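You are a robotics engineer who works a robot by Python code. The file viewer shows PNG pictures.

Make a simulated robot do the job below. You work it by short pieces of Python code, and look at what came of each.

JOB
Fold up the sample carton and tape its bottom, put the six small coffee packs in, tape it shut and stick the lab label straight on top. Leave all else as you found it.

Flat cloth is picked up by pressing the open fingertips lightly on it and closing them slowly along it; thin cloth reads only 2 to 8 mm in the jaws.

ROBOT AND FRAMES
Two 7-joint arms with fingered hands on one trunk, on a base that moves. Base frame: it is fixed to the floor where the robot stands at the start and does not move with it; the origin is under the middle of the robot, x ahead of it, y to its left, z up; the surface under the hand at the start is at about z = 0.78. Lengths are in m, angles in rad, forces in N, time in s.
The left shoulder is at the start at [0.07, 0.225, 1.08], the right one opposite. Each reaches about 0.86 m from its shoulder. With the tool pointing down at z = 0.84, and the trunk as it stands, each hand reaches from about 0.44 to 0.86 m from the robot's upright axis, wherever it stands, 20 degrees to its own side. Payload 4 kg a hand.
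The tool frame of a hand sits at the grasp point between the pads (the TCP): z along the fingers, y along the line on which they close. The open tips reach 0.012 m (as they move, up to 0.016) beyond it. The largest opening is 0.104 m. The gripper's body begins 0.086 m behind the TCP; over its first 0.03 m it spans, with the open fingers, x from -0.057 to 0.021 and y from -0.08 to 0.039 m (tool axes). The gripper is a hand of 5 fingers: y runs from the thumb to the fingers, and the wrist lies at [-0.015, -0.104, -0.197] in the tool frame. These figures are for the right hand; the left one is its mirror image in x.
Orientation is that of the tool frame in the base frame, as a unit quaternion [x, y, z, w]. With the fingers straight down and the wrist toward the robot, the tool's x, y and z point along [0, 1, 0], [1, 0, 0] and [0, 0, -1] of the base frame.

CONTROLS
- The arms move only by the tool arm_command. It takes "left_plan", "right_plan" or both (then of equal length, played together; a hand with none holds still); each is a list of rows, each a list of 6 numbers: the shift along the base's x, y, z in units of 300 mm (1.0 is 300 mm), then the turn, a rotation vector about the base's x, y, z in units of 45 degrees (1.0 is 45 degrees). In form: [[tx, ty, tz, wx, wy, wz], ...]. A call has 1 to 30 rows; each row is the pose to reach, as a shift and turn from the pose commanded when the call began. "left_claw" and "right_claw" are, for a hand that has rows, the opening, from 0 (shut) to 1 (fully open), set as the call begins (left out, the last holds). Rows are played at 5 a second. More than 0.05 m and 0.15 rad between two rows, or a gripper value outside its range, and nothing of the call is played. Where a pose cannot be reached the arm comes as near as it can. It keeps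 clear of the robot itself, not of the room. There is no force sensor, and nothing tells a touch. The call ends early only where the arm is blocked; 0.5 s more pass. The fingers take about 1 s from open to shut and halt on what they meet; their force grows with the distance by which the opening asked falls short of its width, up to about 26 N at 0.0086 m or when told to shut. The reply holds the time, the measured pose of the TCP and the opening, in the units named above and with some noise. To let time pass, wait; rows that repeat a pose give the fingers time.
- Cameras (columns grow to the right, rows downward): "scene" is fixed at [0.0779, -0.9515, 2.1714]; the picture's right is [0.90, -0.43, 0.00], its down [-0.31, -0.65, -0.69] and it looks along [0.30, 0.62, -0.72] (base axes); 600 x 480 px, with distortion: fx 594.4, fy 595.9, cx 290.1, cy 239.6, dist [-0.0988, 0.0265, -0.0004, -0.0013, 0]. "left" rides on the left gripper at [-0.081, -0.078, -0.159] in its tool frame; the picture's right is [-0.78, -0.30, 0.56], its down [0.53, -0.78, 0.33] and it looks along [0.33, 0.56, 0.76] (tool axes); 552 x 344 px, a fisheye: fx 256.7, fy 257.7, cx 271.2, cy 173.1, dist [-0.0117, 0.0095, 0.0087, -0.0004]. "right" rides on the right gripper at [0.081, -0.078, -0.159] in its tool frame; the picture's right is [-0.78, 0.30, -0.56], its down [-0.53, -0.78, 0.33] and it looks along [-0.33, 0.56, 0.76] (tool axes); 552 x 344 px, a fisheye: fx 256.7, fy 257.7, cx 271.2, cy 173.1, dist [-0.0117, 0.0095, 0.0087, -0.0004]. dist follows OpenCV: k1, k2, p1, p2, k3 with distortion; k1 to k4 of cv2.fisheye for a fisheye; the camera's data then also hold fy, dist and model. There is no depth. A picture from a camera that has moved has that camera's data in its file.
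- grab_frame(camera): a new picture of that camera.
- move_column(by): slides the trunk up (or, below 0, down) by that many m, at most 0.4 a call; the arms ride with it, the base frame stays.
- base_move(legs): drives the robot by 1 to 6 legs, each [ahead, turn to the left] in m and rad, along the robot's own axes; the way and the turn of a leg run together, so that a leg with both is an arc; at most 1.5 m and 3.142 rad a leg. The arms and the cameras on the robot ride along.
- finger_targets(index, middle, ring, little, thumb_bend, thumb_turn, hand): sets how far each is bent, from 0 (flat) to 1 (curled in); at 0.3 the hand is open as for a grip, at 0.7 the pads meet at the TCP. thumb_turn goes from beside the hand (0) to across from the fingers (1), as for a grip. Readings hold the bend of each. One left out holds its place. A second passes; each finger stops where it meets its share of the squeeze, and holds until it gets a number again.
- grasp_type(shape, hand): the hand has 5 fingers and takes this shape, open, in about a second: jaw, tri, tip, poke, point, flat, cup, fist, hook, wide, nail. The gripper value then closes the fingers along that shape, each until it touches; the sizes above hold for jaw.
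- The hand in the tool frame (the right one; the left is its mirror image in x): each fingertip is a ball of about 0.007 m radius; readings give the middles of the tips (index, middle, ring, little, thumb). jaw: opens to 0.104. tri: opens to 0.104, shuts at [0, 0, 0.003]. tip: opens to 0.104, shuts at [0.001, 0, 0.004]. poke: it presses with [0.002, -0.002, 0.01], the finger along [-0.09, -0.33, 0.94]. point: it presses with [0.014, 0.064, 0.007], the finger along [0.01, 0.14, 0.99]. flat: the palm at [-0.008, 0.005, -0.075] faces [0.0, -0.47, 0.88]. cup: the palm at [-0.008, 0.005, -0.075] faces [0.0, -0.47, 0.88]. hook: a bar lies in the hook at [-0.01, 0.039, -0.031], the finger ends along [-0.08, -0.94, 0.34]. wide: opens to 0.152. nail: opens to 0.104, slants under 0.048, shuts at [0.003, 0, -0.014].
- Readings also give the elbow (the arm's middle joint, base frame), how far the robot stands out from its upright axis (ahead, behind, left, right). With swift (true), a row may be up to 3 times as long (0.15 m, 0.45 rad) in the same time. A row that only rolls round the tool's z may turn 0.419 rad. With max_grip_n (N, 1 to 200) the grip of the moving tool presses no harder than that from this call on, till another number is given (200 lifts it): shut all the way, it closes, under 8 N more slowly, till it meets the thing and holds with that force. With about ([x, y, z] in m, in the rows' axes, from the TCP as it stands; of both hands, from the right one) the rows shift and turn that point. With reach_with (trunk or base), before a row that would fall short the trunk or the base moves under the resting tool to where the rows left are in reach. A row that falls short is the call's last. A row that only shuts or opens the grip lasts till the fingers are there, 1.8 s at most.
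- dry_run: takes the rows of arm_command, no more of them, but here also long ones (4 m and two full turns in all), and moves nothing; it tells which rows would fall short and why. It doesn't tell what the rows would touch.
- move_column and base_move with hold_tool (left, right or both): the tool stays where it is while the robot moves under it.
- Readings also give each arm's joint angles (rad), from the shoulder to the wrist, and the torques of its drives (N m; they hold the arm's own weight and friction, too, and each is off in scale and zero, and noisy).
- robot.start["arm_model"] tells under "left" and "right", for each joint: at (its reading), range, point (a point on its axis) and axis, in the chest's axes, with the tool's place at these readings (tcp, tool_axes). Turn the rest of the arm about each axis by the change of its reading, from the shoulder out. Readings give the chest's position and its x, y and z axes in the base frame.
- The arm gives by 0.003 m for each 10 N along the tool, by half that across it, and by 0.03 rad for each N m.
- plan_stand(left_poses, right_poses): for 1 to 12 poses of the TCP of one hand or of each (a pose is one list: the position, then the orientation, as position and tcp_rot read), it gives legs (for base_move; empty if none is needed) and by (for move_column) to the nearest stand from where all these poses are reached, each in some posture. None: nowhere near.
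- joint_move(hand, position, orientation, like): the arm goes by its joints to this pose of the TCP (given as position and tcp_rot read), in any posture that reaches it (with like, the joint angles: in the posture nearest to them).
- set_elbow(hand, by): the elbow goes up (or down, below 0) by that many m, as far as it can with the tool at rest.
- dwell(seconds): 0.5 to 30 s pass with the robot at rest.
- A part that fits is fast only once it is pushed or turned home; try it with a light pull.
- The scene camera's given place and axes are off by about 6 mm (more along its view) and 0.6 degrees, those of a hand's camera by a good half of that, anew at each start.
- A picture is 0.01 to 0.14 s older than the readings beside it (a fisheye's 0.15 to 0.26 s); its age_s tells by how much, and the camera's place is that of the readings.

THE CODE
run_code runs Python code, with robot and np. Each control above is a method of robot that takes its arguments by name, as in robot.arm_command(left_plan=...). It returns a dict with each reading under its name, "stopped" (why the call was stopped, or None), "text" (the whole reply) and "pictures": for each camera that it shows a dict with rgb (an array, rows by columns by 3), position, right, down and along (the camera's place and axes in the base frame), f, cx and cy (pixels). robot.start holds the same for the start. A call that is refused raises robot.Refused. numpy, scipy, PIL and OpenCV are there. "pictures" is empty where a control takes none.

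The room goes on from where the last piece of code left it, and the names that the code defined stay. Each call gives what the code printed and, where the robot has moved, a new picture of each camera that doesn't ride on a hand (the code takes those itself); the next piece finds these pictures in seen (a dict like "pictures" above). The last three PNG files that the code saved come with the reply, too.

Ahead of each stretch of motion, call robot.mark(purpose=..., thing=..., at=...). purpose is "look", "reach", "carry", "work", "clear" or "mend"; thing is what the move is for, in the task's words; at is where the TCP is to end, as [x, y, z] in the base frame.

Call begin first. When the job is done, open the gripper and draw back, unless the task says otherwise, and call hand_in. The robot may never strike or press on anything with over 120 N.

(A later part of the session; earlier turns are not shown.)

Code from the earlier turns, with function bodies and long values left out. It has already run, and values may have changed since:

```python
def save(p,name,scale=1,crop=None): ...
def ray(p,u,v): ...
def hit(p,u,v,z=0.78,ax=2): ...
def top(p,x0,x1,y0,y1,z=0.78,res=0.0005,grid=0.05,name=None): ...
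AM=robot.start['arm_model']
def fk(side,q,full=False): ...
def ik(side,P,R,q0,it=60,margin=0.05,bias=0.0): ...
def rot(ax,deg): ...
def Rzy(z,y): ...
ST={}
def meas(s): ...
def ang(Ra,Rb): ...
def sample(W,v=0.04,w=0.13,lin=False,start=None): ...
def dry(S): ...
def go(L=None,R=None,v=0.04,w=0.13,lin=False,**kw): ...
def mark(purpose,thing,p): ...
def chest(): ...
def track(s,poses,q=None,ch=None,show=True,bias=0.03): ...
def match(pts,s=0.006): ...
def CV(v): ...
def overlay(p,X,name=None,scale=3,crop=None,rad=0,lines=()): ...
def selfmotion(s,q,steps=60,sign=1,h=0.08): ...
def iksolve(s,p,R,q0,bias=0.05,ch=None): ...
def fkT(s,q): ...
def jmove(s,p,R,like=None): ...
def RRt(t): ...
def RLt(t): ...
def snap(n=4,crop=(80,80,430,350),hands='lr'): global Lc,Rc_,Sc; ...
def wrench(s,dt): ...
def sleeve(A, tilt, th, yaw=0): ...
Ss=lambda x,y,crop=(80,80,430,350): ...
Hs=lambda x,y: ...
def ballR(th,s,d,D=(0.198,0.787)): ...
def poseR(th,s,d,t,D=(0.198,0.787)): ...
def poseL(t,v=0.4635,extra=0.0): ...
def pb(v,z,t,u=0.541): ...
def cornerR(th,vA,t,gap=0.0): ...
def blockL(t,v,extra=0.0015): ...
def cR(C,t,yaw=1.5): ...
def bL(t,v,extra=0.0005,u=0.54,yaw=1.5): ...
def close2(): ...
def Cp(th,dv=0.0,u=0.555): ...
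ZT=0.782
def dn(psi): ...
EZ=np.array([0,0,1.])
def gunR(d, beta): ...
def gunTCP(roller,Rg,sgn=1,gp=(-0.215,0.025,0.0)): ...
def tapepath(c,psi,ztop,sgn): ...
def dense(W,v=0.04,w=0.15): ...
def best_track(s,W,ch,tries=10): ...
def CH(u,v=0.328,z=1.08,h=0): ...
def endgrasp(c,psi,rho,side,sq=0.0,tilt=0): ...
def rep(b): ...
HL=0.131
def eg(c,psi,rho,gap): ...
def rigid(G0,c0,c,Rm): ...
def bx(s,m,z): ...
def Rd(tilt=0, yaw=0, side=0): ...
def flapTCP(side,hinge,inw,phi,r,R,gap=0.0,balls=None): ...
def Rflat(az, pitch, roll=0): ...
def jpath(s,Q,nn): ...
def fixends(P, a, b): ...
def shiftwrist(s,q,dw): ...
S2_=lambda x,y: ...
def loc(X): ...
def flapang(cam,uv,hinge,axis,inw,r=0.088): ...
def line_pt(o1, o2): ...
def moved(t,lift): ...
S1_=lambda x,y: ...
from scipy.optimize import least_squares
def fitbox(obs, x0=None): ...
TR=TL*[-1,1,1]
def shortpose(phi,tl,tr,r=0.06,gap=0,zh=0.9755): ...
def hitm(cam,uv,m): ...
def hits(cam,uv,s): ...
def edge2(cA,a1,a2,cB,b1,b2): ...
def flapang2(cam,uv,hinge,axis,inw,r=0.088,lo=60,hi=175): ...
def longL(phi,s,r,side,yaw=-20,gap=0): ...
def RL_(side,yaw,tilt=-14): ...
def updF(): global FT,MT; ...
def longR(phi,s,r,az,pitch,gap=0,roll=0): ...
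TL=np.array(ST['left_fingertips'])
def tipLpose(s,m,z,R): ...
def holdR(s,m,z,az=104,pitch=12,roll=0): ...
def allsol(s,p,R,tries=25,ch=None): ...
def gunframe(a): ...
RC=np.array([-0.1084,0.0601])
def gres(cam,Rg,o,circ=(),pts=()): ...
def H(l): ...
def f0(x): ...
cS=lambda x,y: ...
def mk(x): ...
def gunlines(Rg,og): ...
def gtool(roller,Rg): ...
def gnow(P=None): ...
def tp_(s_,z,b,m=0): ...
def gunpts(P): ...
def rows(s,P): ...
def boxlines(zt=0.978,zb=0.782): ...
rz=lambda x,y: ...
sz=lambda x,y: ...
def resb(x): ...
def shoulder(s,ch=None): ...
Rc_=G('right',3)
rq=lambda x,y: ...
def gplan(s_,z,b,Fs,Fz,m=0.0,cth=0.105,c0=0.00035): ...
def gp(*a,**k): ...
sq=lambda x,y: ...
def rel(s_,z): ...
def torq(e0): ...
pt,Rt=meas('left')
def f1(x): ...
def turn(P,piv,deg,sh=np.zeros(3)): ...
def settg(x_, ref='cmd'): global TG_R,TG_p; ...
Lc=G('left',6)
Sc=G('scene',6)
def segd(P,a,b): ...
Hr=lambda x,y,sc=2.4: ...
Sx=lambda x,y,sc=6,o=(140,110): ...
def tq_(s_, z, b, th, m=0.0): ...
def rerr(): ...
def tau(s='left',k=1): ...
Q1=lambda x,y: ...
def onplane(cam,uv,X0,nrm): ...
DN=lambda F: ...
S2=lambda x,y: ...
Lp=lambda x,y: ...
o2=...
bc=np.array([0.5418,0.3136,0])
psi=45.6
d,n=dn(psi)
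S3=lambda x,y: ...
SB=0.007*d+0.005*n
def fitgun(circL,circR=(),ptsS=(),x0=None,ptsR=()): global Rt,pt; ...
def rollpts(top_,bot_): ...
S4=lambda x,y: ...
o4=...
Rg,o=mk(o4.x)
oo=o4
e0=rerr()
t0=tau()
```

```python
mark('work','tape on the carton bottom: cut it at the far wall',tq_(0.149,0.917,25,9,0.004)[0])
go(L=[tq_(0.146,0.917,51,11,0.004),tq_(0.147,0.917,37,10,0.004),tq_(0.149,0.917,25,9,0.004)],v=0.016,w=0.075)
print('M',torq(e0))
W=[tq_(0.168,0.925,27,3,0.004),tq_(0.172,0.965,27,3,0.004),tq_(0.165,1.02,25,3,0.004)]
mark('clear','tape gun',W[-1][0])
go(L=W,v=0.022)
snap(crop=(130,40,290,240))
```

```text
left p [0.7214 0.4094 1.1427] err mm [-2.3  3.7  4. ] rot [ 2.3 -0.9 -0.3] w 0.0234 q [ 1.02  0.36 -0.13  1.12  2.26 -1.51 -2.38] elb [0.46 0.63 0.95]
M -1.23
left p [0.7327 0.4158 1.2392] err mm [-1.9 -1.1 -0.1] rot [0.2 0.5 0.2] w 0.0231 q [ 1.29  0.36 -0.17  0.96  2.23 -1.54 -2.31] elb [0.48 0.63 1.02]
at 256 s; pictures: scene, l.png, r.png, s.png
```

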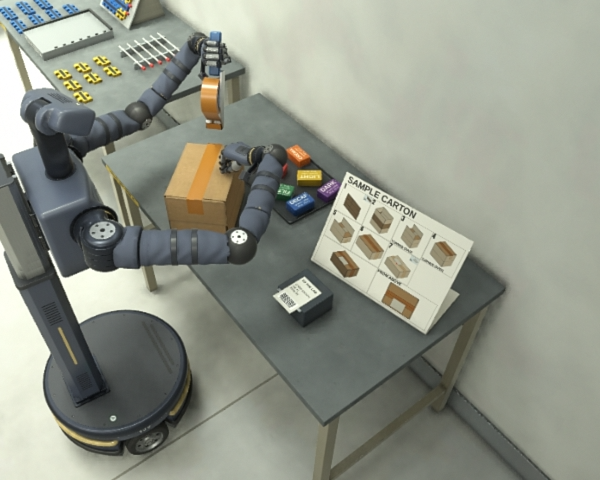

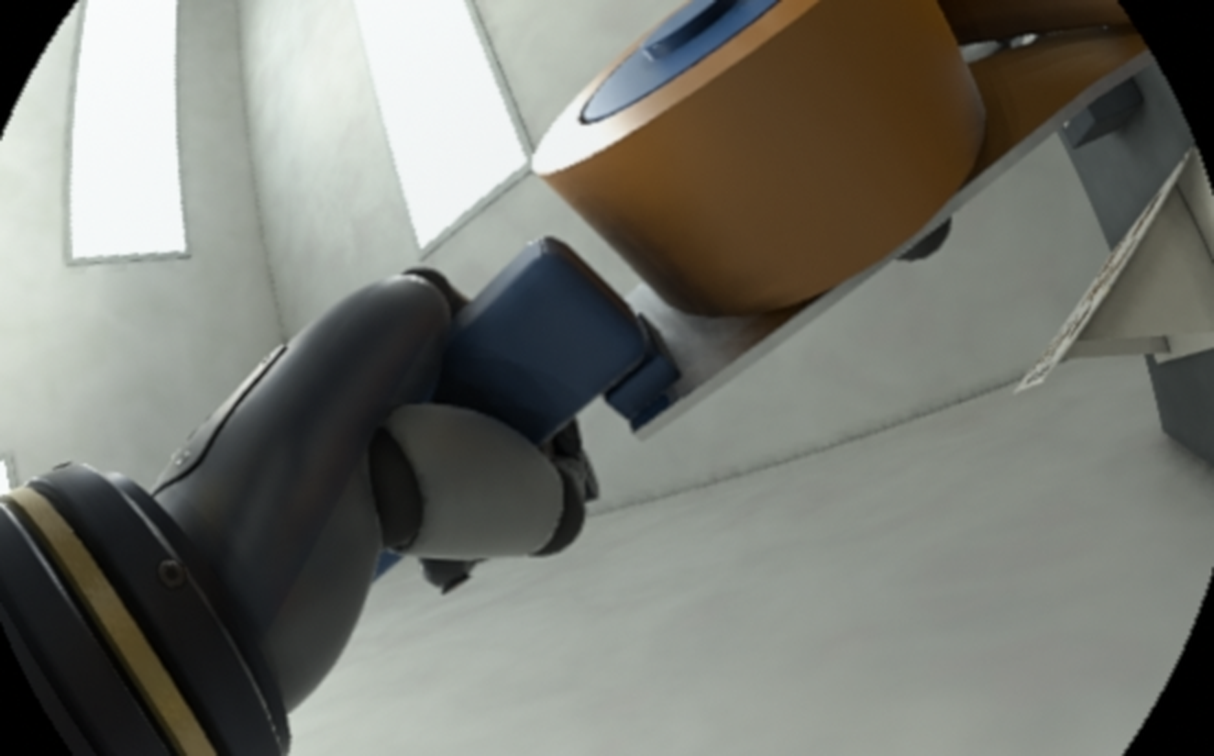

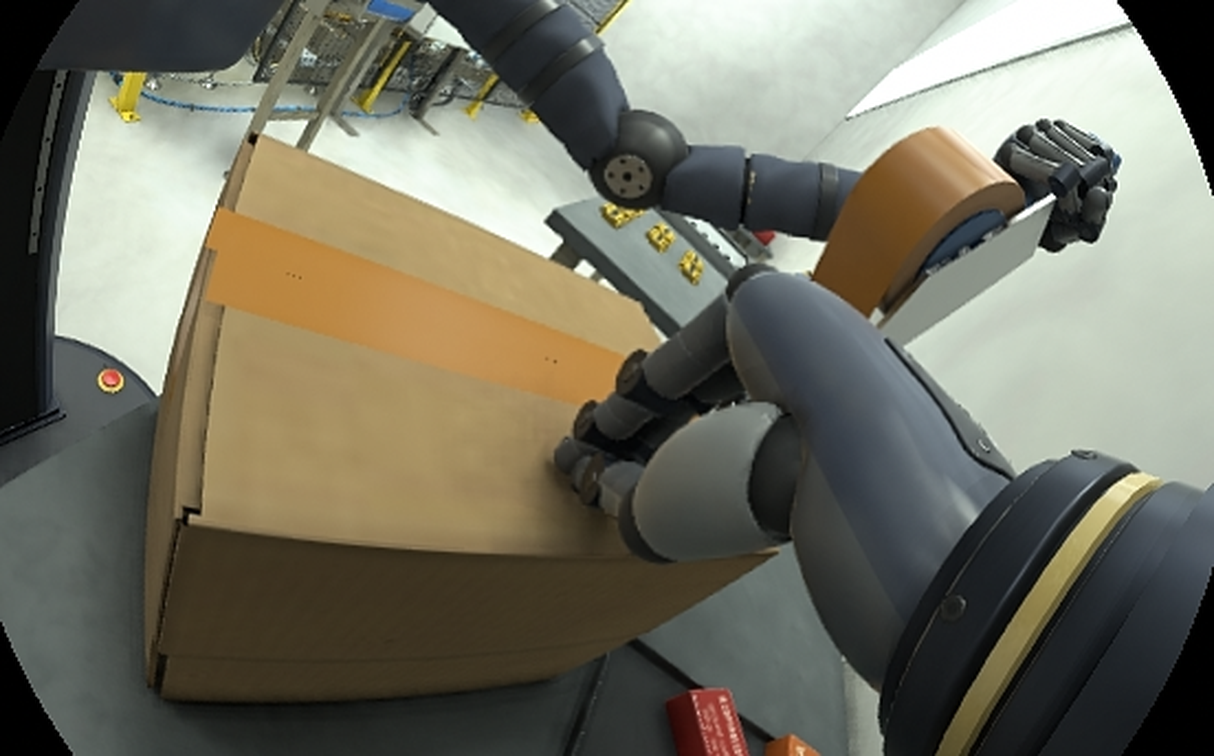

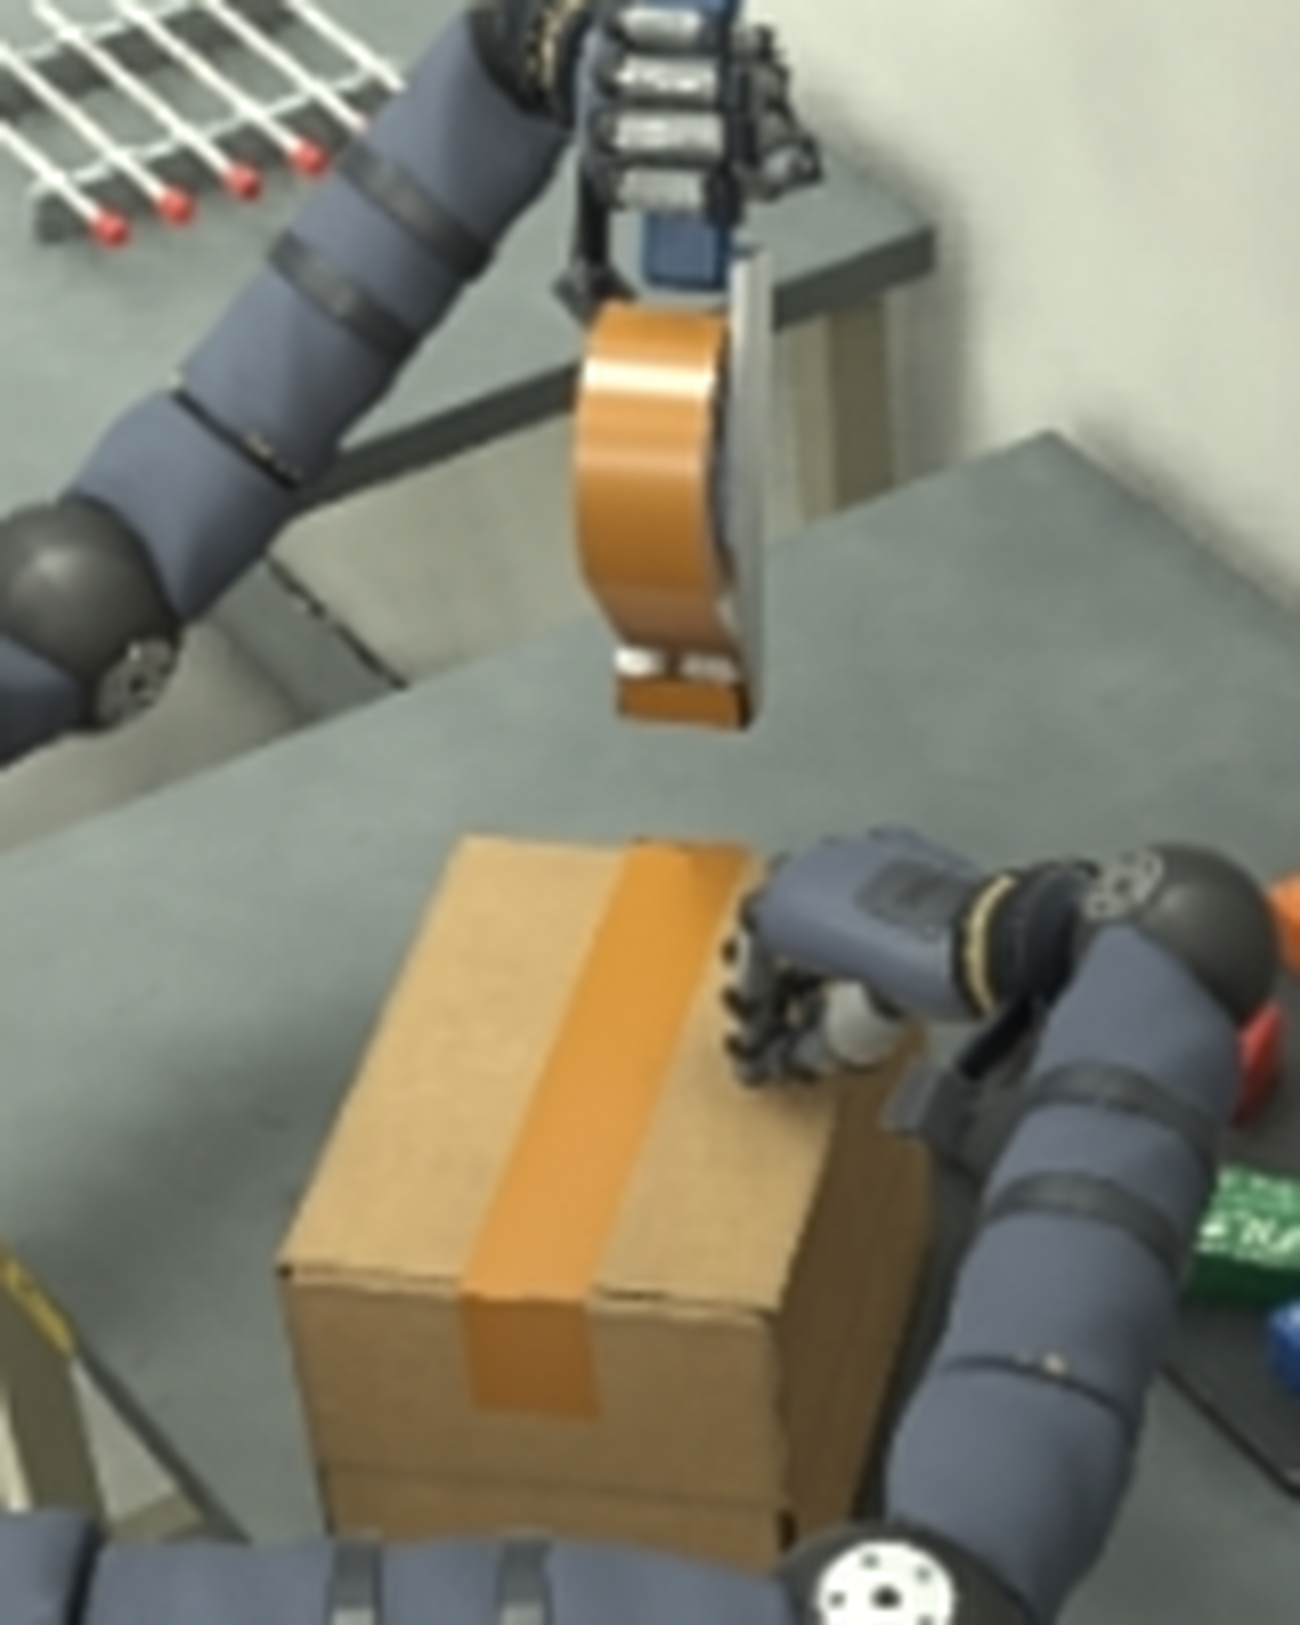

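```python
S5=lambda x,y:Sx(x,y,1300/160,(130,40))
o5=fitgun(rollpts([(533,163),(548,128),(600,68),(683,5),(545,176),(600,152),(680,100),(750,45),(800,3)],[(690,312),(750,316),(820,298),(890,252),(960,188),(985,125)]),(),[((0,0,0.026),S5(617,695),0.5),((0,0,-0.026),S5(745,703),0.5)],x0=o4.x)
oo=o5;settg(o5.x)
for uv in [(935,228),(320,478)]: print('neighbour',hit(Sc,*S5(*uv),0.78))
for uv in [(1050,430),(0,858)]: print('own left edge',hit(Sc,*S5(*uv),0.782))
def Rlie(h): return rot(EZ,h)
q_now=np.array(ST['left_joint angles'])
for h,ro in [(13,(0.5566,0.7032)),(-90,(0.55,0.635)),(-90,(0.62,0.635)),(-70,(0.62,0.66)),(-110,(0.5,0.635))]:
    P=gtool([ro[0],ro[1],0.811],Rlie(h));print(h,ro,P[0].round(3),'wrist',(P[0]+P[1]@[0.015,-0.104,-0.197]).round(3))
    for q,el in allsol('left',*P,tries=14): print('   ',q.round(2),el.round(2),np.abs(q-q_now).max().round(2))
```

```text
[-0.22   -0.0051 -0.0844] [22.  -1.  -6.5] rms mm 0.63 roller [0.17   0.006  1.0174] lean 24.2 axis [-0.028  0.999  0.019]
neighbour [1.1574 1.0191 0.78  ]
neighbour [0.769  1.0039 0.78  ]
own left edge [1.0926 0.8175 0.782 ]
own left edge [0.4957 0.815  0.782 ]
13 (0.5566, 0.7032) [0.331 0.711 0.743] wrist [0.342 0.54  0.886]
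-90 (0.55, 0.635) [0.608 0.854 0.743] wrist [0.439 0.881 0.886]
    [ 0.02  0.46  0.78  1.58  1.01 -1.12 -0.83] [0.2 0.7 0.8] 1.49
    [-0.56  1.14  0.34  1.58  1.58 -0.31 -0.49] [0.14 0.85 0.97] 1.85
    [-0.89  1.4   0.35  1.58 -0.15  0.05  1.52] [0.17 0.87 1.05] 3.83
-90 (0.62, 0.635) [0.678 0.854 0.743] wrist [0.509 0.881 0.886]
    [ 0.25  0.48  0.68  1.36  0.91 -1.08 -0.86] [0.27 0.7  0.82] 1.45
    [ 0.97  1.44 -1.56  1.36  0.59  0.09  0.93] [0.25 0.86 1.06] 3.24
    [-0.03  1.22 -0.18  1.36  1.66 -0.3  -0.51] [0.21 0.85 0.97] 1.8
    [ 1.1   1.44 -1.71  1.36 -2.38 -0.1  -2.36] [0.25 0.86 1.06] 4.62
    [ 0.49  1.42 -0.98  1.36 -0.41  0.08  1.85] [0.24 0.86 1.04] 4.16
-70 (0.62, 0.66) [0.6   0.885 0.743] wrist [0.432 0.853 0.886]
    [-0.68  1.19  0.35  1.68  0.34 -0.37  0.97] [0.14 0.85 0.99] 3.28
    [-0.28  0.69  0.55  1.68  0.73 -0.71 -0.04] [0.14 0.76 0.85] 2.27
-110 (0.5, 0.635) [0.629 0.821 0.743] wrist [0.48  0.904 0.886]
    [ 0.08  1.47 -0.63  1.37 -0.09  0.43  1.35] [0.22 0.87 1.05] 3.66
    [ 1.58  1.49 -2.28  1.37 -2.81 -0.45 -2.1 ] [0.24 0.86 1.08] 5.04
    [-0.26  1.27 -0.02  1.37 -0.75  0.53  1.79] [0.19 0.86 0.99] 4.11
    [1.66 0.49 2.37 1.38 2.13 1.48 0.63] [0.47 0.68 1.1 ] 3.02
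    [ 0.09  0.6   0.64  1.38  1.29 -1.24 -1.1 ] [0.23 0.73 0.83] 1.21
    [-0.17  0.97  0.28  1.38  1.81 -0.8  -1.09] [0.18 0.82 0.91] 1.46
at 256 s; pictures: none, as the robot has not moved
```

```python
X,dr=edge2(Sc,S5(935,228),S5(320,478),Rc_,Lp(548,215),Lp(672,328));print(X,dr)
r=ray(Rc_,*Lp(548,215));print('corner',onplane(Rc_,Lp(548,215),X,EZ))
print('own corner',hit(Sc,103,162,0.782))
top(Sc,0.2,1.2,0.5,1.3,z=0.782,res=0.001,name='s.png');save(Rc_,'r.png',6,(220,40,380,190))
```

```text
[0.5265 0.9115 0.8401] [-0.9996 -0.0271 -0.0087]
corner [0.3948 0.9042 0.8401]
own corner [0.3722 0.7835 0.782 ]
at 256 s; pictures: s.png, r.png
```

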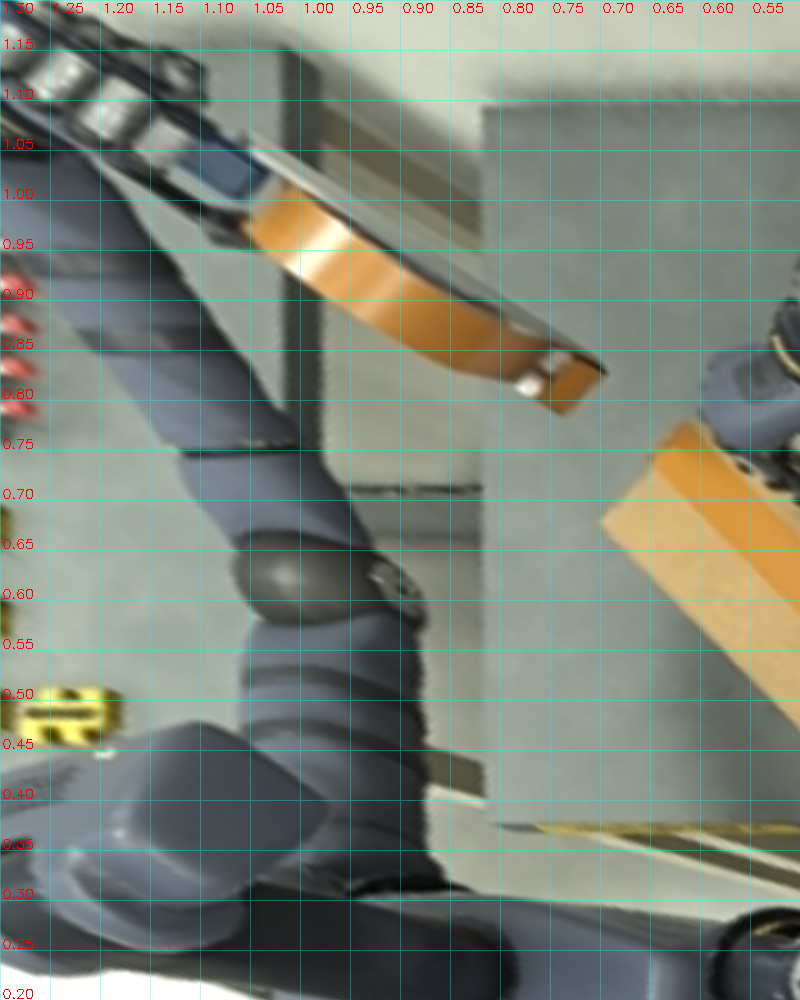

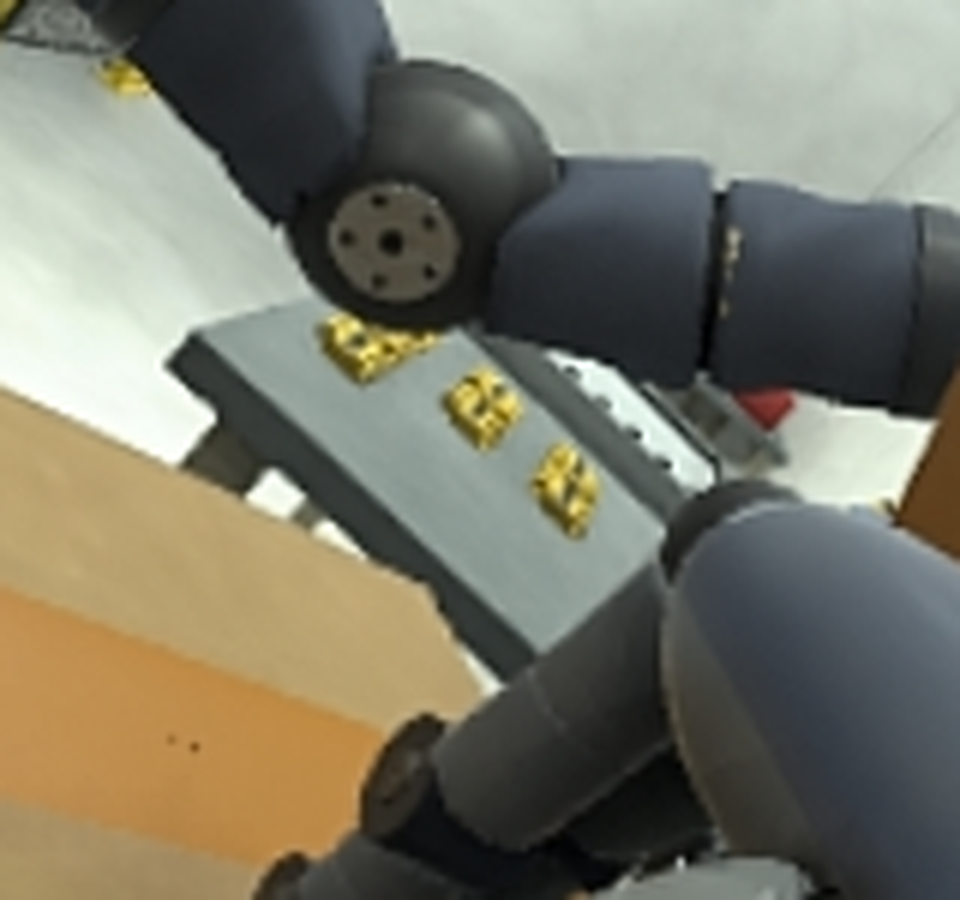

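```python
X,dr=edge2(Sc,S5(935,228),S5(320,478),Rc_,(252.2,95.3),(309.7,149.2));print(X,dr)
lo,hi=np.array(AM['left']['range']).T;hi2=hi.copy();hi2[1]=1.6
def marg(q): return np.minimum(q-lo,hi2-q).min()
c0_,C0_=chest()
def parkpose(h,v,TGR=None,TGp=None,dist=0.18):
    Rg=rot(EZ,h);f=Rg[:,0];l=Rg[:,1]
    # the handle's line crosses the edge at (0.377,v)
    o=np.array([0.377,v,0.811])+(dist-0.03*abs(np.tan(np.radians(h)))*0-0.004)*f-0.031*l
    if TGR is None: return gtool(o,Rg),o
    R=Rg@TGR.T;return (o-R@TGp,R),o
def grabpose(o,h):
    Rg=rot(EZ,h);f=Rg[:,0];l=Rg[:,1];p=o-0.213*f+0.027*l;p[2]=0.7625
    return p,Rzy(-EZ,l)
seeds=[np.array(s_,float) for s_ in ([0,0.5,0.5,1.8,1,-1,0],[0.3,0.6,-0.6,2.0,0.5,-0.8,1.5],[-0.3,1.2,0,2.0,0.3,-0.5,1.8],[0.8,0.8,-1,2,1.5,-1.5,1])]
for du,dz in [(0,0),(0,0.12),(-0.06,0),(-0.06,0.12),(0,0.2)]:
    ch=(c0_+[du,0,dz],C0_)
    for h,v in [(13,0.70),(0,0.72),(-20,0.72),(-35,0.72)]:
        P,o=parkpose(h,v);out=[]
        for PP in (P,grabpose(o,h)):
            best=None
            for s_ in seeds:
                q,e,a,el=iksolve('left',*PP,s_,ch=ch,bias=0.1)
                if e<0.002 and a<0.02 and (best is None or marg(q)>marg(best[0])): best=(q,el)
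            out.append('none' if best is None else '%s m%.2f el%s'%(best[0].round(1),marg(best[0]),best[1].round(2)))
        print(du,dz,h,v,*out,sep=' | ')
```

```text
[0.5074 0.8833 0.8601] [-0.9982 -0.058   0.0138]
0 | 0 | 13 | 0.7 | none | none
0 | 0 | 0 | 0.72 | none | none
0 | 0 | -20 | 0.72 | none | none
0 | 0 | -35 | 0.72 | none | none
0 | 0.12 | 13 | 0.7 | [-0.5 -0.1  0.2  2.  -1.1 -1.6  1.5] m0.25 el[0.03 0.51 0.91] | [-0.4 -0.1  0.3  2.2 -0.7 -1.8  1.4] m0.25 el[0.05 0.51 0.9 ]
0 | 0.12 | 0 | 0.72 | [-0.6 -0.1  0.2  2.1 -1.  -1.4  1.5] m0.33 el[0.   0.54 0.93] | [-0.3  1.2 -0.6  2.3  0.3 -1.8  2.6] m0.23 el[0.17 0.85 1.09]
0 | 0.12 | -20 | 0.72 | [-0.8  0.1  0.2  2.1 -0.8 -1.1  1.4] m0.38 el[-0.04  0.6   0.96] | [-0.7  1.3 -0.3  2.3  0.1 -1.5  2.4] m0.20 el[0.14 0.86 1.12]
0 | 0.12 | -35 | 0.72 | [-0.7  1.1 -0.5  2.1 -0.6 -1.5  2.2] m0.39 el[0.11 0.84 1.09] | [-0.7  0.   0.5  2.3 -0.1 -1.2  0.8] m0.21 el[-0.03  0.58  0.95]
-0.06 | 0 | 13 | 0.7 | none | none
-0.06 | 0 | 0 | 0.72 | [-0.3 -0.1  0.2  2.3 -1.  -1.6  1. ] m0.17 el[0.02 0.53 0.77] | none
-0.06 | 0 | -20 | 0.72 | [-0.5  0.1  0.3  2.4 -0.6 -1.4  1. ] m0.10 el[-0.03  0.59  0.8 ] | none
-0.06 | 0 | -35 | 0.72 | [ 0.1  1.6 -1.2  2.4 -0.2 -1.6  2.3] m0.01 el[0.15 0.87 1.08] | none
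-0.06 | 0.12 | 13 | 0.7 | none | [-0.2 -0.2  0.3  2.1 -0.7 -1.8  1.3] m0.23 el[0.06 0.5  0.89]
-0.06 | 0.12 | 0 | 0.72 | [-0.4  0.   0.2  2.  -1.  -1.5  1.4] m0.42 el[-0.    0.56  0.9 ] | [-0.3 -0.   0.3  2.2 -0.6 -1.7  1.2] m0.33 el[0.03 0.55 0.89]
-0.06 | 0.12 | -20 | 0.72 | [-0.6  0.3  0.1  2.1 -0.7 -1.3  1.5] m0.46 el[-0.04  0.67  0.94] | [-0.5  0.3  0.3  2.2 -0.3 -1.5  1.2] m0.31 el[-0.02  0.64  0.92]
-0.06 | 0.12 | -35 | 0.72 | [-0.5  1.1 -0.5  2.1 -0.5 -1.4  2.1] m0.45 el[0.07 0.83 1.06] | [-0.7  1.2 -0.2  2.2  0.1 -1.3  2. ] m0.30 el[0.08 0.86 1.11]
0 | 0.2 | 13 | 0.7 | [-0.4 -0.1  0.1  1.8 -1.  -1.5  1.8] m0.35 el[0.05 0.54 0.98] | [-0.4 -0.1  0.2  2.  -0.6 -1.6  1.6] m0.34 el[0.04 0.54 0.98]
0 | 0.2 | 0 | 0.72 | [-0.5  0.1  0.1  1.8 -1.  -1.3  1.7] m0.46 el[0.02 0.57 1.  ] | [-0.6  0.3  0.1  2.  -0.4 -1.6  1.7] m0.45 el[0.02 0.65 1.01]
0 | 0.2 | -20 | 0.72 | [-0.7  0.2  0.1  1.8 -1.  -1.   1.7] m0.47 el[-0.01  0.62  1.03] | [-0.6  0.9 -0.3  2.1 -0.1 -1.4  2.2] m0.46 el[0.09 0.81 1.12]
0 | 0.2 | -35 | 0.72 | [-0.7  0.6 -0.2  1.8 -0.9 -1.1  2. ] m0.40 el[0.02 0.75 1.08] | [-0.7  0.1  0.4  2.  -0.2 -1.   0.9] m0.46 el[-0.02  0.59  1.03]
at 256 s; pictures: none, as the robot has not moved
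```

```python
DZ=0.16;chU=(c0_+[0,0,DZ],C0_)
Ppk,opk=parkpose(-15,0.72);print(opk,Ppk[0])
Phov=(Ppk[0]+0.09*EZ,Ppk[1])
sol=allsol('left',*Phov,tries=40,ch=chU)
def fkC(s,q,ch): 
    P,R=fk(s,q);return ch[0]+ch[1]@P,ch[1]@R
for q,el in sol:
    tot=0;prev=None;zs=[]
    for t in np.linspace(0,1,21):
        P=fkC('left',q_now+(q-q_now)*t,chU)
        if prev is not None: tot+=ang(P[1],prev[1])
        prev=P;zs.append(gunpts(P)['roller'])
    print(q.round(2),'m',marg(q).round(2),el.round(2),'turn',np.degrees(tot).round(0),'roller mid',np.array(zs)[[5,10,15]].round(2).tolist())
```

```text
[0.539  0.6445 0.811 ] [0.3429 0.7573 0.7427]
[-0.71 -0.06  0.3   2.3  -0.82 -1.15  1.21] m 0.22 [-0.03  0.54  0.99] turn 250.0 roller mid [[0.51, 0.41, 1.06], [0.52, 0.31, 0.98], [0.6, 0.39, 0.85]]
[ 0.2   1.32 -1.42  2.3  -0.07 -1.96  2.61] m 0.05 [0.22 0.85 1.15] turn 304.0 roller mid [[0.46, 0.51, 1.15], [0.51, 0.38, 0.97], [0.57, 0.53, 0.75]]
[-0.75  0.07  0.22  2.3   2.34  1.25 -1.82] m 0.22 [-0.04  0.59  1.  ] turn 188.0 roller mid [[0.64, 0.32, 1.13], [0.66, 0.33, 1.09], [0.66, 0.45, 1.0]]
at 256 s; pictures: none, as the robot has not moved
```

```python
LIM={s:np.array(AM[s]['range']).T for s in('left','right')}
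def margS(s,q):
    l_,h_=LIM[s];h_=h_.copy();h_[1]=1.6;return np.minimum(q-l_,h_-q).min()
def span(s,c,ps,q0,rho0,ch):
    out=[]
    for sg in(-1,1):
        q=q0.copy();rho=rho0;last=rho0
        while abs(rho-rho0)<260:
            rho+=sg*10;P=endgrasp(c,ps,rho,s)
            q2,e,a,el=ik(s,ch[1].T@(P[0]-ch[0]),ch[1].T@P[1],q,it=20,bias=0.05,margin=0.1)
            if e>0.002 or a>0.02 or np.abs(q2-q).max()>0.7 or q2[1]>1.6: break
            q=q2;last=rho
        out.append(last)
    return out
print('HL',HL)
import time;t_=time.time()
for dz in (0,0.16):
  ch=(c0_+[0,0,dz],C0_)
  for ps in (46,68,85):
    c=np.array([0.545,0.30,0.96])
    for s in('left','right'):
        sols=allsol(s,*endgrasp(c,ps,60,s),tries=8,ch=ch)
        print(dz,ps,s,[(q.round(1).tolist(),span(s,c,ps,q,60,ch)) for q,el in sols[:4]])
print(time.time()-t_)
```

```text
HL 0.131
0 46 left [([1.4, 0.7, -1.3, 1.1, -0.8, 1.5, -2.1], [0, 100]), ([1.2, 0.6, -0.9, 1.1, 2.1, -1.7, 1.1], [-60, 100])]
0 46 right []
0 68 left [([0.7, 0.8, -0.4, 1.7, 1.9, -1.4, 1.6], [-100, 140]), ([1.1, 1.1, -1.1, 1.7, -0.9, 1.1, -1.8], [-10, 140])]
0 68 right []
0 85 left [([0.5, 1.2, -0.5, 2.1, 1.9, -0.9, 1.8], [-170, 160]), ([1.4, 1.4, -1.5, 2.1, -0.9, 0.7, -1.5], [-10, 320])]
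0 85 right [([0.7, 1.2, -0.7, 2.1, -1.3, 0.9, -1.2], [-10, 320]), ([1.5, 1.3, -1.7, 2.1, -1.0, 0.5, -1.4], [-10, 320]), ([1.0, 1.2, -1.0, 2.1, 1.9, -0.7, 1.9], [-180, 160])]
0.16 46 left [([1.0, 0.5, -1.1, 0.8, -1.0, 1.5, -2.4], [30, 100]), ([1.0, 0.5, -0.8, 0.8, 1.9, -1.6, 0.8], [-10, 90])]
0.16 46 right []
0.16 68 left [([0.7, 0.9, -1.0, 1.5, 2.1, -1.1, 1.1], [-60, 140]), ([0.7, 0.9, -0.9, 1.5, -1.0, 1.1, -2.0], [10, 140])]
0.16 68 right [([1.2, 1.2, -2.0, 2.2, -0.2, -0.2, -2.4], [-100, 320]), ([0.0, 1.0, -0.6, 2.2, -2.2, 0.5, -0.8], [-100, 320]), ([-0.2, 0.9, -0.3, 2.2, 1.1, -0.7, 2.1], [-200, 180])]
0.16 85 left [([0.5, 1.2, -0.9, 1.9, -1.1, 0.6, -1.8], [10, 180]), ([0.5, 1.2, -1.0, 1.9, 2.1, -0.6, 1.3], [-100, 180])]
0.16 85 right [([0.8, 1.1, -1.4, 1.9, -1.1, 0.4, -1.8], [10, 190]), ([0.2, 0.9, -0.5, 1.9, 1.6, -0.9, 1.6], [-110, 180]), ([0.6, 1.1, -1.1, 1.9, 1.9, -0.5, 1.5], [-110, 180]), ([0.3, 1.0, -0.6, 1.9, -1.5, 0.8, -1.6], [10, 200])]
3.976254940032959
at 256 s; pictures: none, as the robot has not moved
```

```python
def turnplan(rL,rR,psM=85,psE=72,cM=(0.545,0.31),cE=(0.55,0.31),za=0.914,sq=0.0):
    K=[(bc[:2],za,psi,0),((bc[:2]+cM)/2,za+0.025,(psi+psM)/2,3),(cM,0.965,psM-5,25),(cM,0.975,psM,65),(cM,0.965,psM,110),(cM,0.93,psM,150),(cE,0.885,(psM+psE)/2,176),(cE,2*ZT+0.19-za+0.004,psE,180)]
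    return {s:[endgrasp([c[0],c[1],z],ps,r0+r,s,sq) for c,z,ps,r in K] for s,r0 in(('left',rL),('right',rR))}
def trk(s,Ps,q,ch):
    qs=[];E=0;els=[]
    for p,R in Ps:
        q2,e,a,el=ik(s,ch[1].T@(p-ch[0]),ch[1].T@R,q,it=15,bias=0.04);E=max(E,e,a*0.1,(np.abs(q2-q).max()>0.8)*1.0);q=q2;qs.append(q);els.append(ch[0]+ch[1]@el)
    return np.array(qs),E,np.array(els)
for dz in (0,0.04):
    ch=(c0_+[0,0,dz],C0_)
    for s,rs in(('left',(-45,-35)),('right',(-110,-90,-70,-50))):
        for r0 in rs:
            W=turnplan(r0,r0)[s];D=dense(W,0.03,0.15)
            for q,el in allsol(s,*W[0],tries=10,ch=ch)[:4]:
                qs,E,els=trk(s,D,q,ch)
                print(dz,s,r0,q.round(1),'->',qs[-1].round(1),'E %.3f'%E,'marg %.2f'%min(margS(s,x) for x in qs),'el',els[0].round(2),els[-1].round(2))
print(ST['right_joint angles'])
```

```text
0 left -45 [ 1.2  0.4 -1.9  0.6 -2.6 -1.8 -1.1] -> [ 1.4  0.4 -2.4  0.6 -2.7 -1.9  1.7] E 0.086 marg 0.11 el [0.46 0.64 0.98] [0.47 0.64 1.01]
0 left -35 [ 1.   0.5 -1.   0.7 -0.2  1.7  2.4] -> [ 1.1  0.6 -1.3  0.9  2.4 -2.   2.2] E 1.000 marg 0.05 el [0.43 0.66 0.93] [0.44 0.7  0.98]
0 right -110 [-0.3  0.5 -0.2  2.1 -0.4  0.8  0.7] -> [ 1.5  1.2 -2.1  2.2  1.2 -0.2  2.7] E 0.009 marg 0.05 el [ 0.04 -0.06  0.81] [ 0.23 -0.22  1.07]
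0 right -110 [-0.3 -0.   0.1  2.1  2.2 -1.2 -2. ] -> [ 0.1  0.9 -0.4  2.2  1.3 -0.9  2.2] E 0.000 marg 0.30 el [0.04 0.1  0.77] [ 0.14 -0.17  0.89]
0 right -110 [ 0.6  1.1 -1.5  2.1  0.8  1.  -0.5] -> [ 1.3  1.2 -1.8  2.2  1.3 -0.2  2.6] E 1.000 marg 0.08 el [ 0.19 -0.2   0.95] [ 0.22 -0.22  1.05]
0 right -90 [-0.2  0.8 -0.5  2.2  0.3  0.7  0.2] -> [ 1.1  1.2 -1.5  2.1  1.9 -0.5  2.3] E 1.000 marg 0.07 el [ 0.07 -0.12  0.85] [ 0.22 -0.22  1.03]
0 right -90 [-0.4  0.5 -0.2  2.2 -0.2  0.7  0.7] -> [ 1.1  1.2 -1.5  2.1  1.9 -0.5  2.3] E 1.000 marg 0.07 el [ 0.02 -0.04  0.81] [ 0.22 -0.22  1.03]
0 right -90 [-0.4 -0.   0.1  2.2  2.3 -1.  -1.8] -> [ 0.3  1.  -0.5  2.1  1.6 -1.   2.4] E 0.000 marg 0.30 el [0.01 0.11 0.78] [ 0.17 -0.18  0.91]
0 right -90 [ 0.6  1.1 -1.6  2.2 -2.1 -1.1  2.7] -> [ 1.1  1.2 -1.5  2.1  1.9 -0.6  2.3] E 1.000 marg 0.05 el [ 0.2  -0.2   0.95] [ 0.22 -0.22  1.03]
0 right -70 [ 0.1  1.  -1.1  2.2  1.   0.9 -0.2] -> [ 0.9  1.2 -1.3  2.   2.1 -0.8  2.4] E 1.000 marg 0.11 el [ 0.13 -0.17  0.89] [ 0.23 -0.21  1.01]
0 right -70 [-0.5 -0.2  0.1  2.2  2.2 -0.9 -1.6] -> [ 0.5  1.  -0.7  2.   1.9 -1.1  2.5] E 0.000 marg 0.23 el [-0.01  0.16  0.8 ] [ 0.2  -0.19  0.93]
0 right -70 [ 0.4  1.  -1.4  2.2 -2.  -1.1  2.8] -> [ 0.9  1.2 -1.3  2.   2.1 -0.8  2.4] E 1.000 marg 0.05 el [ 0.18 -0.18  0.92] [ 0.23 -0.21  1.01]
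0 right -70 [-0.5  0.4 -0.3  2.2 -0.1  0.6  0.8] -> [ 0.9  1.2 -1.3  2.   2.1 -0.8  2.4] E 1.000 marg 0.12 el [-0.01 -0.01  0.81] [ 0.23 -0.21  1.01]
0 right -50 [ 0.1  0.9 -1.1  2.3  1.3  1.  -0.2] -> [ 0.9  1.1 -1.2  1.8  2.3 -1.1  2.5] E 1.000 marg 0.18 el [ 0.13 -0.16  0.88] [ 0.24 -0.2   0.98]
0 right -50 [-0.6 -0.1 -0.   2.3  2.2 -0.6 -1.4] -> [ 0.6  1.  -0.8  1.8  2.1 -1.2  2.6] E 0.000 marg 0.22 el [-0.04  0.15  0.81] [ 0.23 -0.18  0.94]
0.04 left -35 [ 1.1  0.4 -1.5  0.5  0.2  1.8  2.2] -> [ 1.8  1.2 -2.5  2.2  1.2 -0.   2.9] E 0.118 marg 0.05 el [0.45 0.64 0.98] [0.32 0.83 1.14]
0.04 left -35 [ 0.8  0.2 -0.   0.5  2.  -1.9 -0.6] -> [ 1.1  0.6 -1.3  0.8  2.3 -2.   2.1] E 0.000 marg 0.05 el [0.43 0.58 0.93] [0.44 0.68 1.01]
0.04 right -110 [ 0.2  1.  -1.1  2.   0.5  1.  -0.3] -> [ 1.2  1.2 -1.8  2.1  1.2 -0.2  2.6] E 0.004 marg 0.05 el [ 0.16 -0.18  0.95] [ 0.23 -0.22  1.07]
0.04 right -110 [ 0.7  1.1 -1.7  2.  -2.3 -1.1  2.6] -> [ 1.2  1.2 -1.8  2.1  1.2 -0.2  2.6] E 1.000 marg 0.06 el [ 0.22 -0.19  0.99] [ 0.23 -0.22  1.07]
0.04 right -110 [-0.3  0.5 -0.2  2.  -0.4  0.9  0.6] -> [ 1.2  1.2 -1.8  2.1  1.2 -0.2  2.6] E 0.004 marg 0.05 el [ 0.04 -0.05  0.84] [ 0.23 -0.22  1.07]
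0.04 right -90 [ 0.   0.9 -0.9  2.   0.6  0.9 -0.1] -> [ 1.1  1.2 -1.7  2.   2.  -0.4  2.1] E 1.000 marg 0.08 el [ 0.12 -0.16  0.92] [ 0.23 -0.21  1.07]
0.04 right -90 [-0.3  0.6 -0.4  2.   0.   0.8  0.4] -> [ 1.1  1.2 -1.7  2.   1.9 -0.4  2.2] E 1.000 marg 0.08 el [ 0.04 -0.08  0.86] [ 0.23 -0.21  1.06]
0.04 right -70 [-0.2  0.8 -0.8  2.1  0.7  0.9  0. ] -> [ 0.9  1.1 -1.3  1.9  2.1 -0.8  2.3] E 1.000 marg 0.07 el [ 0.09 -0.13  0.89] [ 0.23 -0.2   1.03]
0.04 right -70 [-0.5  0.3 -0.3  2.1 -0.2  0.7  0.8] -> [ 0.9  1.1 -1.3  1.9  2.1 -0.8  2.3] E 1.000 marg 0.07 el [-0.01 -0.01  0.85] [ 0.23 -0.2   1.03]
0.04 right -70 [-0.5 -0.2  0.1  2.1  2.2 -1.  -1.7] -> [ 0.4  0.9 -0.6  1.9  1.8 -1.1  2.4] E 0.000 marg 0.20 el [-0.01  0.17  0.84] [ 0.19 -0.17  0.94]
0.04 right -50 [-0.6  0.2 -0.2  2.2 -0.1  0.5  1. ] -> [ 0.8  1.  -1.2  1.8  2.3 -1.   2.4] E 1.000 marg 0.11 el [-0.04  0.03  0.85] [ 0.24 -0.19  1.01]
0.04 right -50 [-0.2  0.8 -0.9  2.2  1.   0.8  0. ] -> [ 0.8  1.  -1.2  1.8  2.3 -1.   2.4] E 1.000 marg 0.13 el [ 0.08 -0.13  0.89] [ 0.24 -0.19  1.01]
0.04 right -50 [-0.6 -0.2  0.   2.2  2.2 -0.8 -1.4] -> [ 0.5  0.9 -0.8  1.8  2.1 -1.2  2.5] E 0.000 marg 0.17 el [-0.04  0.18  0.86] [ 0.22 -0.17  0.95]
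[1.473, 0.545, -1.332, 1.353, 2.459, -1.297, -1.237]
at 256 s; pictures: none, as the robot has not moved
```

```python
SH={'left':TL,'right':TR}
HP_R=np.array([[-0.015,-0.104,-0.197,0.047],[-0.015,-0.075,-0.145,0.043],[0.081,-0.078,-0.159,0.025],[-0.045,0.02,-0.095,0.016],[0.01,0.025,-0.09,0.016],[-0.045,0.035,-0.05,0.011],[0.008,0.042,-0.045,0.011],[0.0,-0.045,-0.085,0.028],[0,-0.04,-0.04,0.013],[-0.043,0.008,-0.012,0.008]])
HP={'right':HP_R,'left':HP_R*[-1,1,1,1]}
def eg2(c,ps,rho,side,tau_=30,sig=0,sq=0.0):
    d_,n_=dn(ps);a=np.radians(rho);t=np.cos(a)*n_+np.sin(a)*EZ;sg=1 if side=='left' else -1;ta=np.radians(tau_)
    z=-sg*d_*np.cos(ta)-t*np.sin(ta);R=Rzy(z,-t);R=rot(z,sig)@R
    b=SH[side]@R.T;dep=-sg*(b@d_);w=np.exp((dep-dep.max())/0.002);cen=(w[:,None]*b).sum(0)/w.sum();cen=cen-(cen@d_)*d_
    return np.array(c)+sg*d_*(0.133+0.007+dep.max()-sq)-cen,R
def lowz(s,P): return (P[0][2]+(HP[s][:,:3]@P[1].T)[:,2]-HP[s][:,3]).min()
def stage(s,r0,dr,ta,sig,z0,z1,c=(0.548,0.31),ps=46):
    return [eg2([c[0],c[1],z],ps,r0+dr*k,s,ta,sig) for k,z in zip((0,0.25,0.5,0.75,1),(z0,max(z0+0.02,z1),max(z0+0.035,z1+0.06),z1+0.05,z1))]
fam={'left':[np.array([1.0,0.6,-0.8,1.4,2.0,-1.3,0.5]),np.array([1.0,0.6,-0.8,1.4,-0.9,1.3,-1.5])],'right':[np.array([0.6,0.9,-0.8,2.0,1.9,-1.0,1.0]),np.array([0.6,0.9,-0.8,2.0,-1.2,0.9,-1.2]),np.array([1.0,1.0,-1.4,2.0,0.5,-0.8,2.0])]}
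t_=time.time();RES=[]
for dz in (0.06,0.16):
    ch=(c0_+[0,0,dz],C0_)
    for s in('left','right'):
        for ta in(15,33):
            for rm in ((30,50,70) if s=='left' else (70,95,120,140)):
                W=stage(s,rm-45,90,ta,0,0.875,0.84);best=None
                for q0 in fam[s]:
                    q,e,a,el=iksolve(s,*W[2],q0,ch=ch,bias=0.1)
                    if e>0.002 or a>0.02: continue
                    qa,Ea,ea=trk(s,dense(W[2::-1],0.05,0.25),q,ch);qb,Eb,eb=trk(s,dense(W[2:],0.05,0.25),q,ch)
                    m_=min(margS(s,x) for x in np.r_[qa,qb])
                    if max(Ea,Eb)<0.003 and (best is None or m_>best[0]): best=(m_,qa[-1].round(1),qb[-1].round(1),ea[-1].round(2),eb[-1].round(2))
                if best: print(dz,s,ta,rm,'low %.3f %.3f'%(lowz(s,W[0]),lowz(s,W[-1])),'m %.2f'%best[0],*best[1:])
print(time.time()-t_)
```

```text
0.06 left 15 30 low 0.780 0.798 m 0.38 [ 0.5  0.3 -0.1  0.9  2.1 -1.5 -0.3] [ 1.   0.5 -0.8  1.   1.6 -1.6  1.1] [0.35 0.62 0.89] [0.43 0.66 0.99]
0.06 left 15 50 low 0.820 0.798 m 0.20 [ 0.5  0.5 -0.3  1.1  2.  -1.3  0.1] [ 1.2  0.4 -1.1  0.7  1.7 -1.8  1.2] [0.34 0.67 0.9 ] [0.47 0.62 1.03]
0.06 left 33 30 low 0.764 0.814 m 0.52 [ 0.3  0.2  0.   1.2  2.1 -1.2 -0.3] [ 0.9  0.6 -0.9  1.4  1.4 -1.5  1.4] [0.28 0.61 0.85] [0.41 0.7  1.  ]
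0.06 left 33 50 low 0.818 0.816 m 0.31 [ 0.3  0.6 -0.3  1.5  2.  -0.8  0.1] [ 1.2  0.5 -1.2  1.1  1.5 -1.7  1.5] [0.28 0.7  0.88] [0.46 0.65 1.04]
0.06 left 33 70 low 0.822 0.814 m 0.14 [ 0.6  0.9 -0.9  1.6 -1.1  0.6 -2.5] [ 1.4  0.2 -1.6  0.6 -1.4  1.9 -1.8] [0.33 0.78 0.99] [0.49 0.56 1.09]
0.06 right 33 140 low 0.852 0.721 m 0.08 [ 1.   0.9 -1.3  2.4 -2.1  1.3  0.6] [ 0.6  0.8 -1.1  1.5 -0.5  1.5 -0.3] [ 0.3  -0.17  1.04] [ 0.26 -0.14  0.95]
0.16 left 33 30 low 0.764 0.814 m 0.57 [ 0.4  0.2  0.1  0.7  2.1 -1.4 -0.6] [ 0.8  0.5 -0.8  1.2  1.3 -1.4  1.2] [0.32 0.58 0.96] [0.4  0.67 1.05]
0.16 left 33 50 low 0.818 0.816 m 0.43 [ 0.3  0.4 -0.2  1.1  2.  -1.  -0.2] [ 1.   0.4 -1.1  0.9  1.4 -1.6  1.3] [0.29 0.65 0.96] [0.45 0.62 1.1 ]
0.16 right 15 140 low 0.834 0.721 m 0.24 [ 0.3  1.  -1.1  2.3 -2.6  0.8  0.4] [ 0.3  0.7 -1.   1.3 -0.6  1.3 -0.5] [ 0.18 -0.18  1.07] [ 0.21 -0.12  1.01]
0.16 right 33 95 low 0.833 0.816 m 0.06 [ 1.4  0.2 -2.4  2.3 -2.8  1.7  1.4] [ 0.7  0.9 -1.2  1.7 -1.2  1.1 -0.3] [0.44 0.01 1.17] [ 0.25 -0.16  1.08]
0.16 right 33 120 low 0.850 0.776 m 0.07 [ 0.7  0.8 -1.5  2.3 -2.8  1.5  0.6] [ 0.6  0.7 -1.1  1.4 -0.8  1.4 -0.5] [ 0.28 -0.13  1.06] [ 0.26 -0.13  1.04]
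0.16 right 33 140 low 0.852 0.721 m 0.24 [ 0.8  0.9 -1.4  2.3 -2.3  1.2  0.5] [ 0.5  0.6 -1.1  1.1 -0.6  1.7 -0.5] [ 0.26 -0.16  1.09] [ 0.27 -0.09  1.01]
3.3020544052124023
at 256 s; pictures: none, as the robot has not moved
```

```python
def stage1(s,r0,ta,sq=0,psM=72,cM=(0.535,0.31)):
    K=[(bc[:2],0.914,psi,0),((2*bc[:2]+cM)/3,0.94,psi+8,-8),(cM,0.958,psi+18,-32),(cM,0.94,psM-2,-60),(cM,0.90,psM,-82),(cM,ZT+0.0925+0.003,psM,-90)]
    return [eg2([c[0],c[1],z],ps,r0+r,s,ta,0,sq) for c,z,ps,r in K]
def stage2(s,r0,ta,sq=0,psM=72,cM=(0.535,0.31),psE=47,cE=(0.558,0.315)):
    cM=np.array(cM);cE=np.array(cE)
    K=[(cM,ZT+0.0925,psM,0),(cM,0.895,psM,-8),(0.7*cM+0.3*cE,0.908,psM-4,-35),(0.3*cM+0.7*cE,0.895,psM-12,-65),(cE,0.865,psE+3,-85),(cE,0.843,psE,-90)]
    return [eg2([c[0],c[1],z],ps,r0+r,s,ta,0,sq) for c,z,ps,r in K]
for dz in (0.12,0.18):
    ch=(c0_+[0,0,dz],C0_)
    for s,opts in(('left',[(95,125,33),(95,120,25)]),('right',[(175,180,33),(160,180,25),(185,190,33),(175,180,15)])):
        for r1,r2,ta in opts:
            W1=stage1(s,r1,ta);W2=stage2(s,r2,ta)
            mid=[eg2([0.535,0.31,0.88],72,r,s,ta,0,-0.02) for r in np.linspace(r1-90,r2,5)]
            D=dense(W1+mid+W2,0.04,0.2)
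            for q,el in allsol(s,*W1[0],tries=8,ch=ch)[:3]:
                qs,E,els=trk(s,D,q,ch);ms=[margS(s,x) for x in qs]
                if E<0.004: print(dz,s,r1,r2,ta,q.round(1),'->',qs[-1].round(1),'marg %.2f at %d/%d'%(min(ms),np.argmin(ms),len(ms)),'low %.3f'%min(lowz(s,P) for P in D),'el',els[0].round(2),els[-1].round(2),'elz %.2f'%els[:,2].min())
```

```text
0.12 left 95 125 33 [ 1.2  0.5 -1.3  1.1  1.6 -1.7  1.5] -> [ 0.6  0.8 -0.8  1.4  1.9 -0.7  0.6] marg 0.16 at 23/35 low 0.793 el [0.46 0.66 1.12] [0.34 0.74 1.01] elz 0.97
0.12 left 95 125 33 [ 1.4  0.5 -1.7  1.1 -1.2  1.5 -1.7] -> [ 0.7  0.8 -1.   1.4 -1.2  0.6 -2.5] marg 0.14 at 23/35 low 0.793 el [0.47 0.67 1.17] [0.35 0.75 1.03] elz 0.98
0.12 left 95 120 25 [ 1.4  0.5 -1.6  1.  -1.2  1.6 -1.8] -> [ 0.6  0.7 -0.9  1.2 -1.   0.9 -2.8] marg 0.19 at 34/35 low 0.789 el [0.47 0.66 1.15] [0.35 0.73 1.01] elz 1.01
0.12 left 95 120 25 [ 1.2  0.5 -1.1  1.   1.6 -1.8  1.4] -> [ 0.5  0.6 -0.7  1.2  2.  -1.   0.4] marg 0.25 at 0/35 low 0.789 el [0.46 0.65 1.1 ] [0.34 0.71 0.99] elz 0.99
0.12 right 160 180 25 [ 0.9  1.  -1.4  1.9 -0.7  1.  -0.4] -> [ 0.8  0.9 -1.5  2.3 -2.5  1.   0.6] marg 0.06 at 23/35 low 0.767 el [ 0.24 -0.19  1.09] [ 0.26 -0.17  1.07] elz 1.05
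0.12 right 160 180 25 [ 0.4  0.9 -0.9  1.9 -0.9  1.2 -0.1] -> [ 0.8  0.9 -1.5  2.3 -2.5  1.   0.6] marg 0.06 at 23/35 low 0.767 el [ 0.21 -0.17  1.03] [ 0.26 -0.17  1.07] elz 1.03
0.12 right 175 180 15 [ 0.7  1.  -1.3  1.8 -0.4  1.  -0.5] -> [ 0.5  1.  -1.3  2.3 -2.7  0.9  0.5] marg 0.19 at 34/35 low 0.766 el [ 0.22 -0.19  1.07] [ 0.21 -0.18  1.04] elz 1.03
0.12 right 175 180 15 [ 0.3  0.9 -0.8  1.8 -0.7  1.1 -0.2] -> [ 0.5  1.  -1.2  2.3 -2.7  0.9  0.4] marg 0.18 at 23/35 low 0.766 el [ 0.18 -0.17  1.01] [ 0.2  -0.18  1.03] elz 1.01
0.18 left 95 125 33 [ 1.3  0.5 -1.7  1.  -1.3  1.4 -1.8] -> [ 0.6  0.7 -0.9  1.2 -1.1  0.7 -2.7] marg 0.20 at 23/35 low 0.793 el [0.47 0.65 1.2 ] [0.34 0.72 1.06] elz 1.04
0.18 left 95 125 33 [ 1.2  0.5 -1.3  1.   1.5 -1.6  1.4] -> [ 0.5  0.6 -0.7  1.2  1.8 -0.8  0.5] marg 0.12 at 23/35 low 0.793 el [0.46 0.65 1.15] [0.33 0.71 1.03] elz 1.02
0.18 left 95 120 25 [ 1.3  0.4 -1.6  0.9 -1.2  1.5 -1.9] -> [ 0.5  0.5 -0.6  1.  -1.2  1.  -2.9] marg 0.05 at 34/35 low 0.789 el [0.47 0.64 1.18] [0.34 0.68 1.02] elz 1.02
0.18 left 95 120 25 [ 1.2  0.4 -1.3  0.9  1.7 -1.6  1.3] -> [ 0.5  0.5 -0.6  1.   1.9 -1.   0.2] marg 0.08 at 16/35 low 0.789 el [0.46 0.64 1.15] [0.34 0.68 1.02] elz 1.02
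0.18 right 175 180 15 [ 0.2  0.8 -0.8  1.7 -0.8  1.2 -0.3] -> [ 0.3  0.9 -1.2  2.1 -2.7  0.8  0.3] marg 0.10 at 23/35 low 0.766 el [ 0.17 -0.14  1.04] [ 0.18 -0.16  1.06] elz 1.04
at 256 s; pictures: none, as the robot has not moved
```

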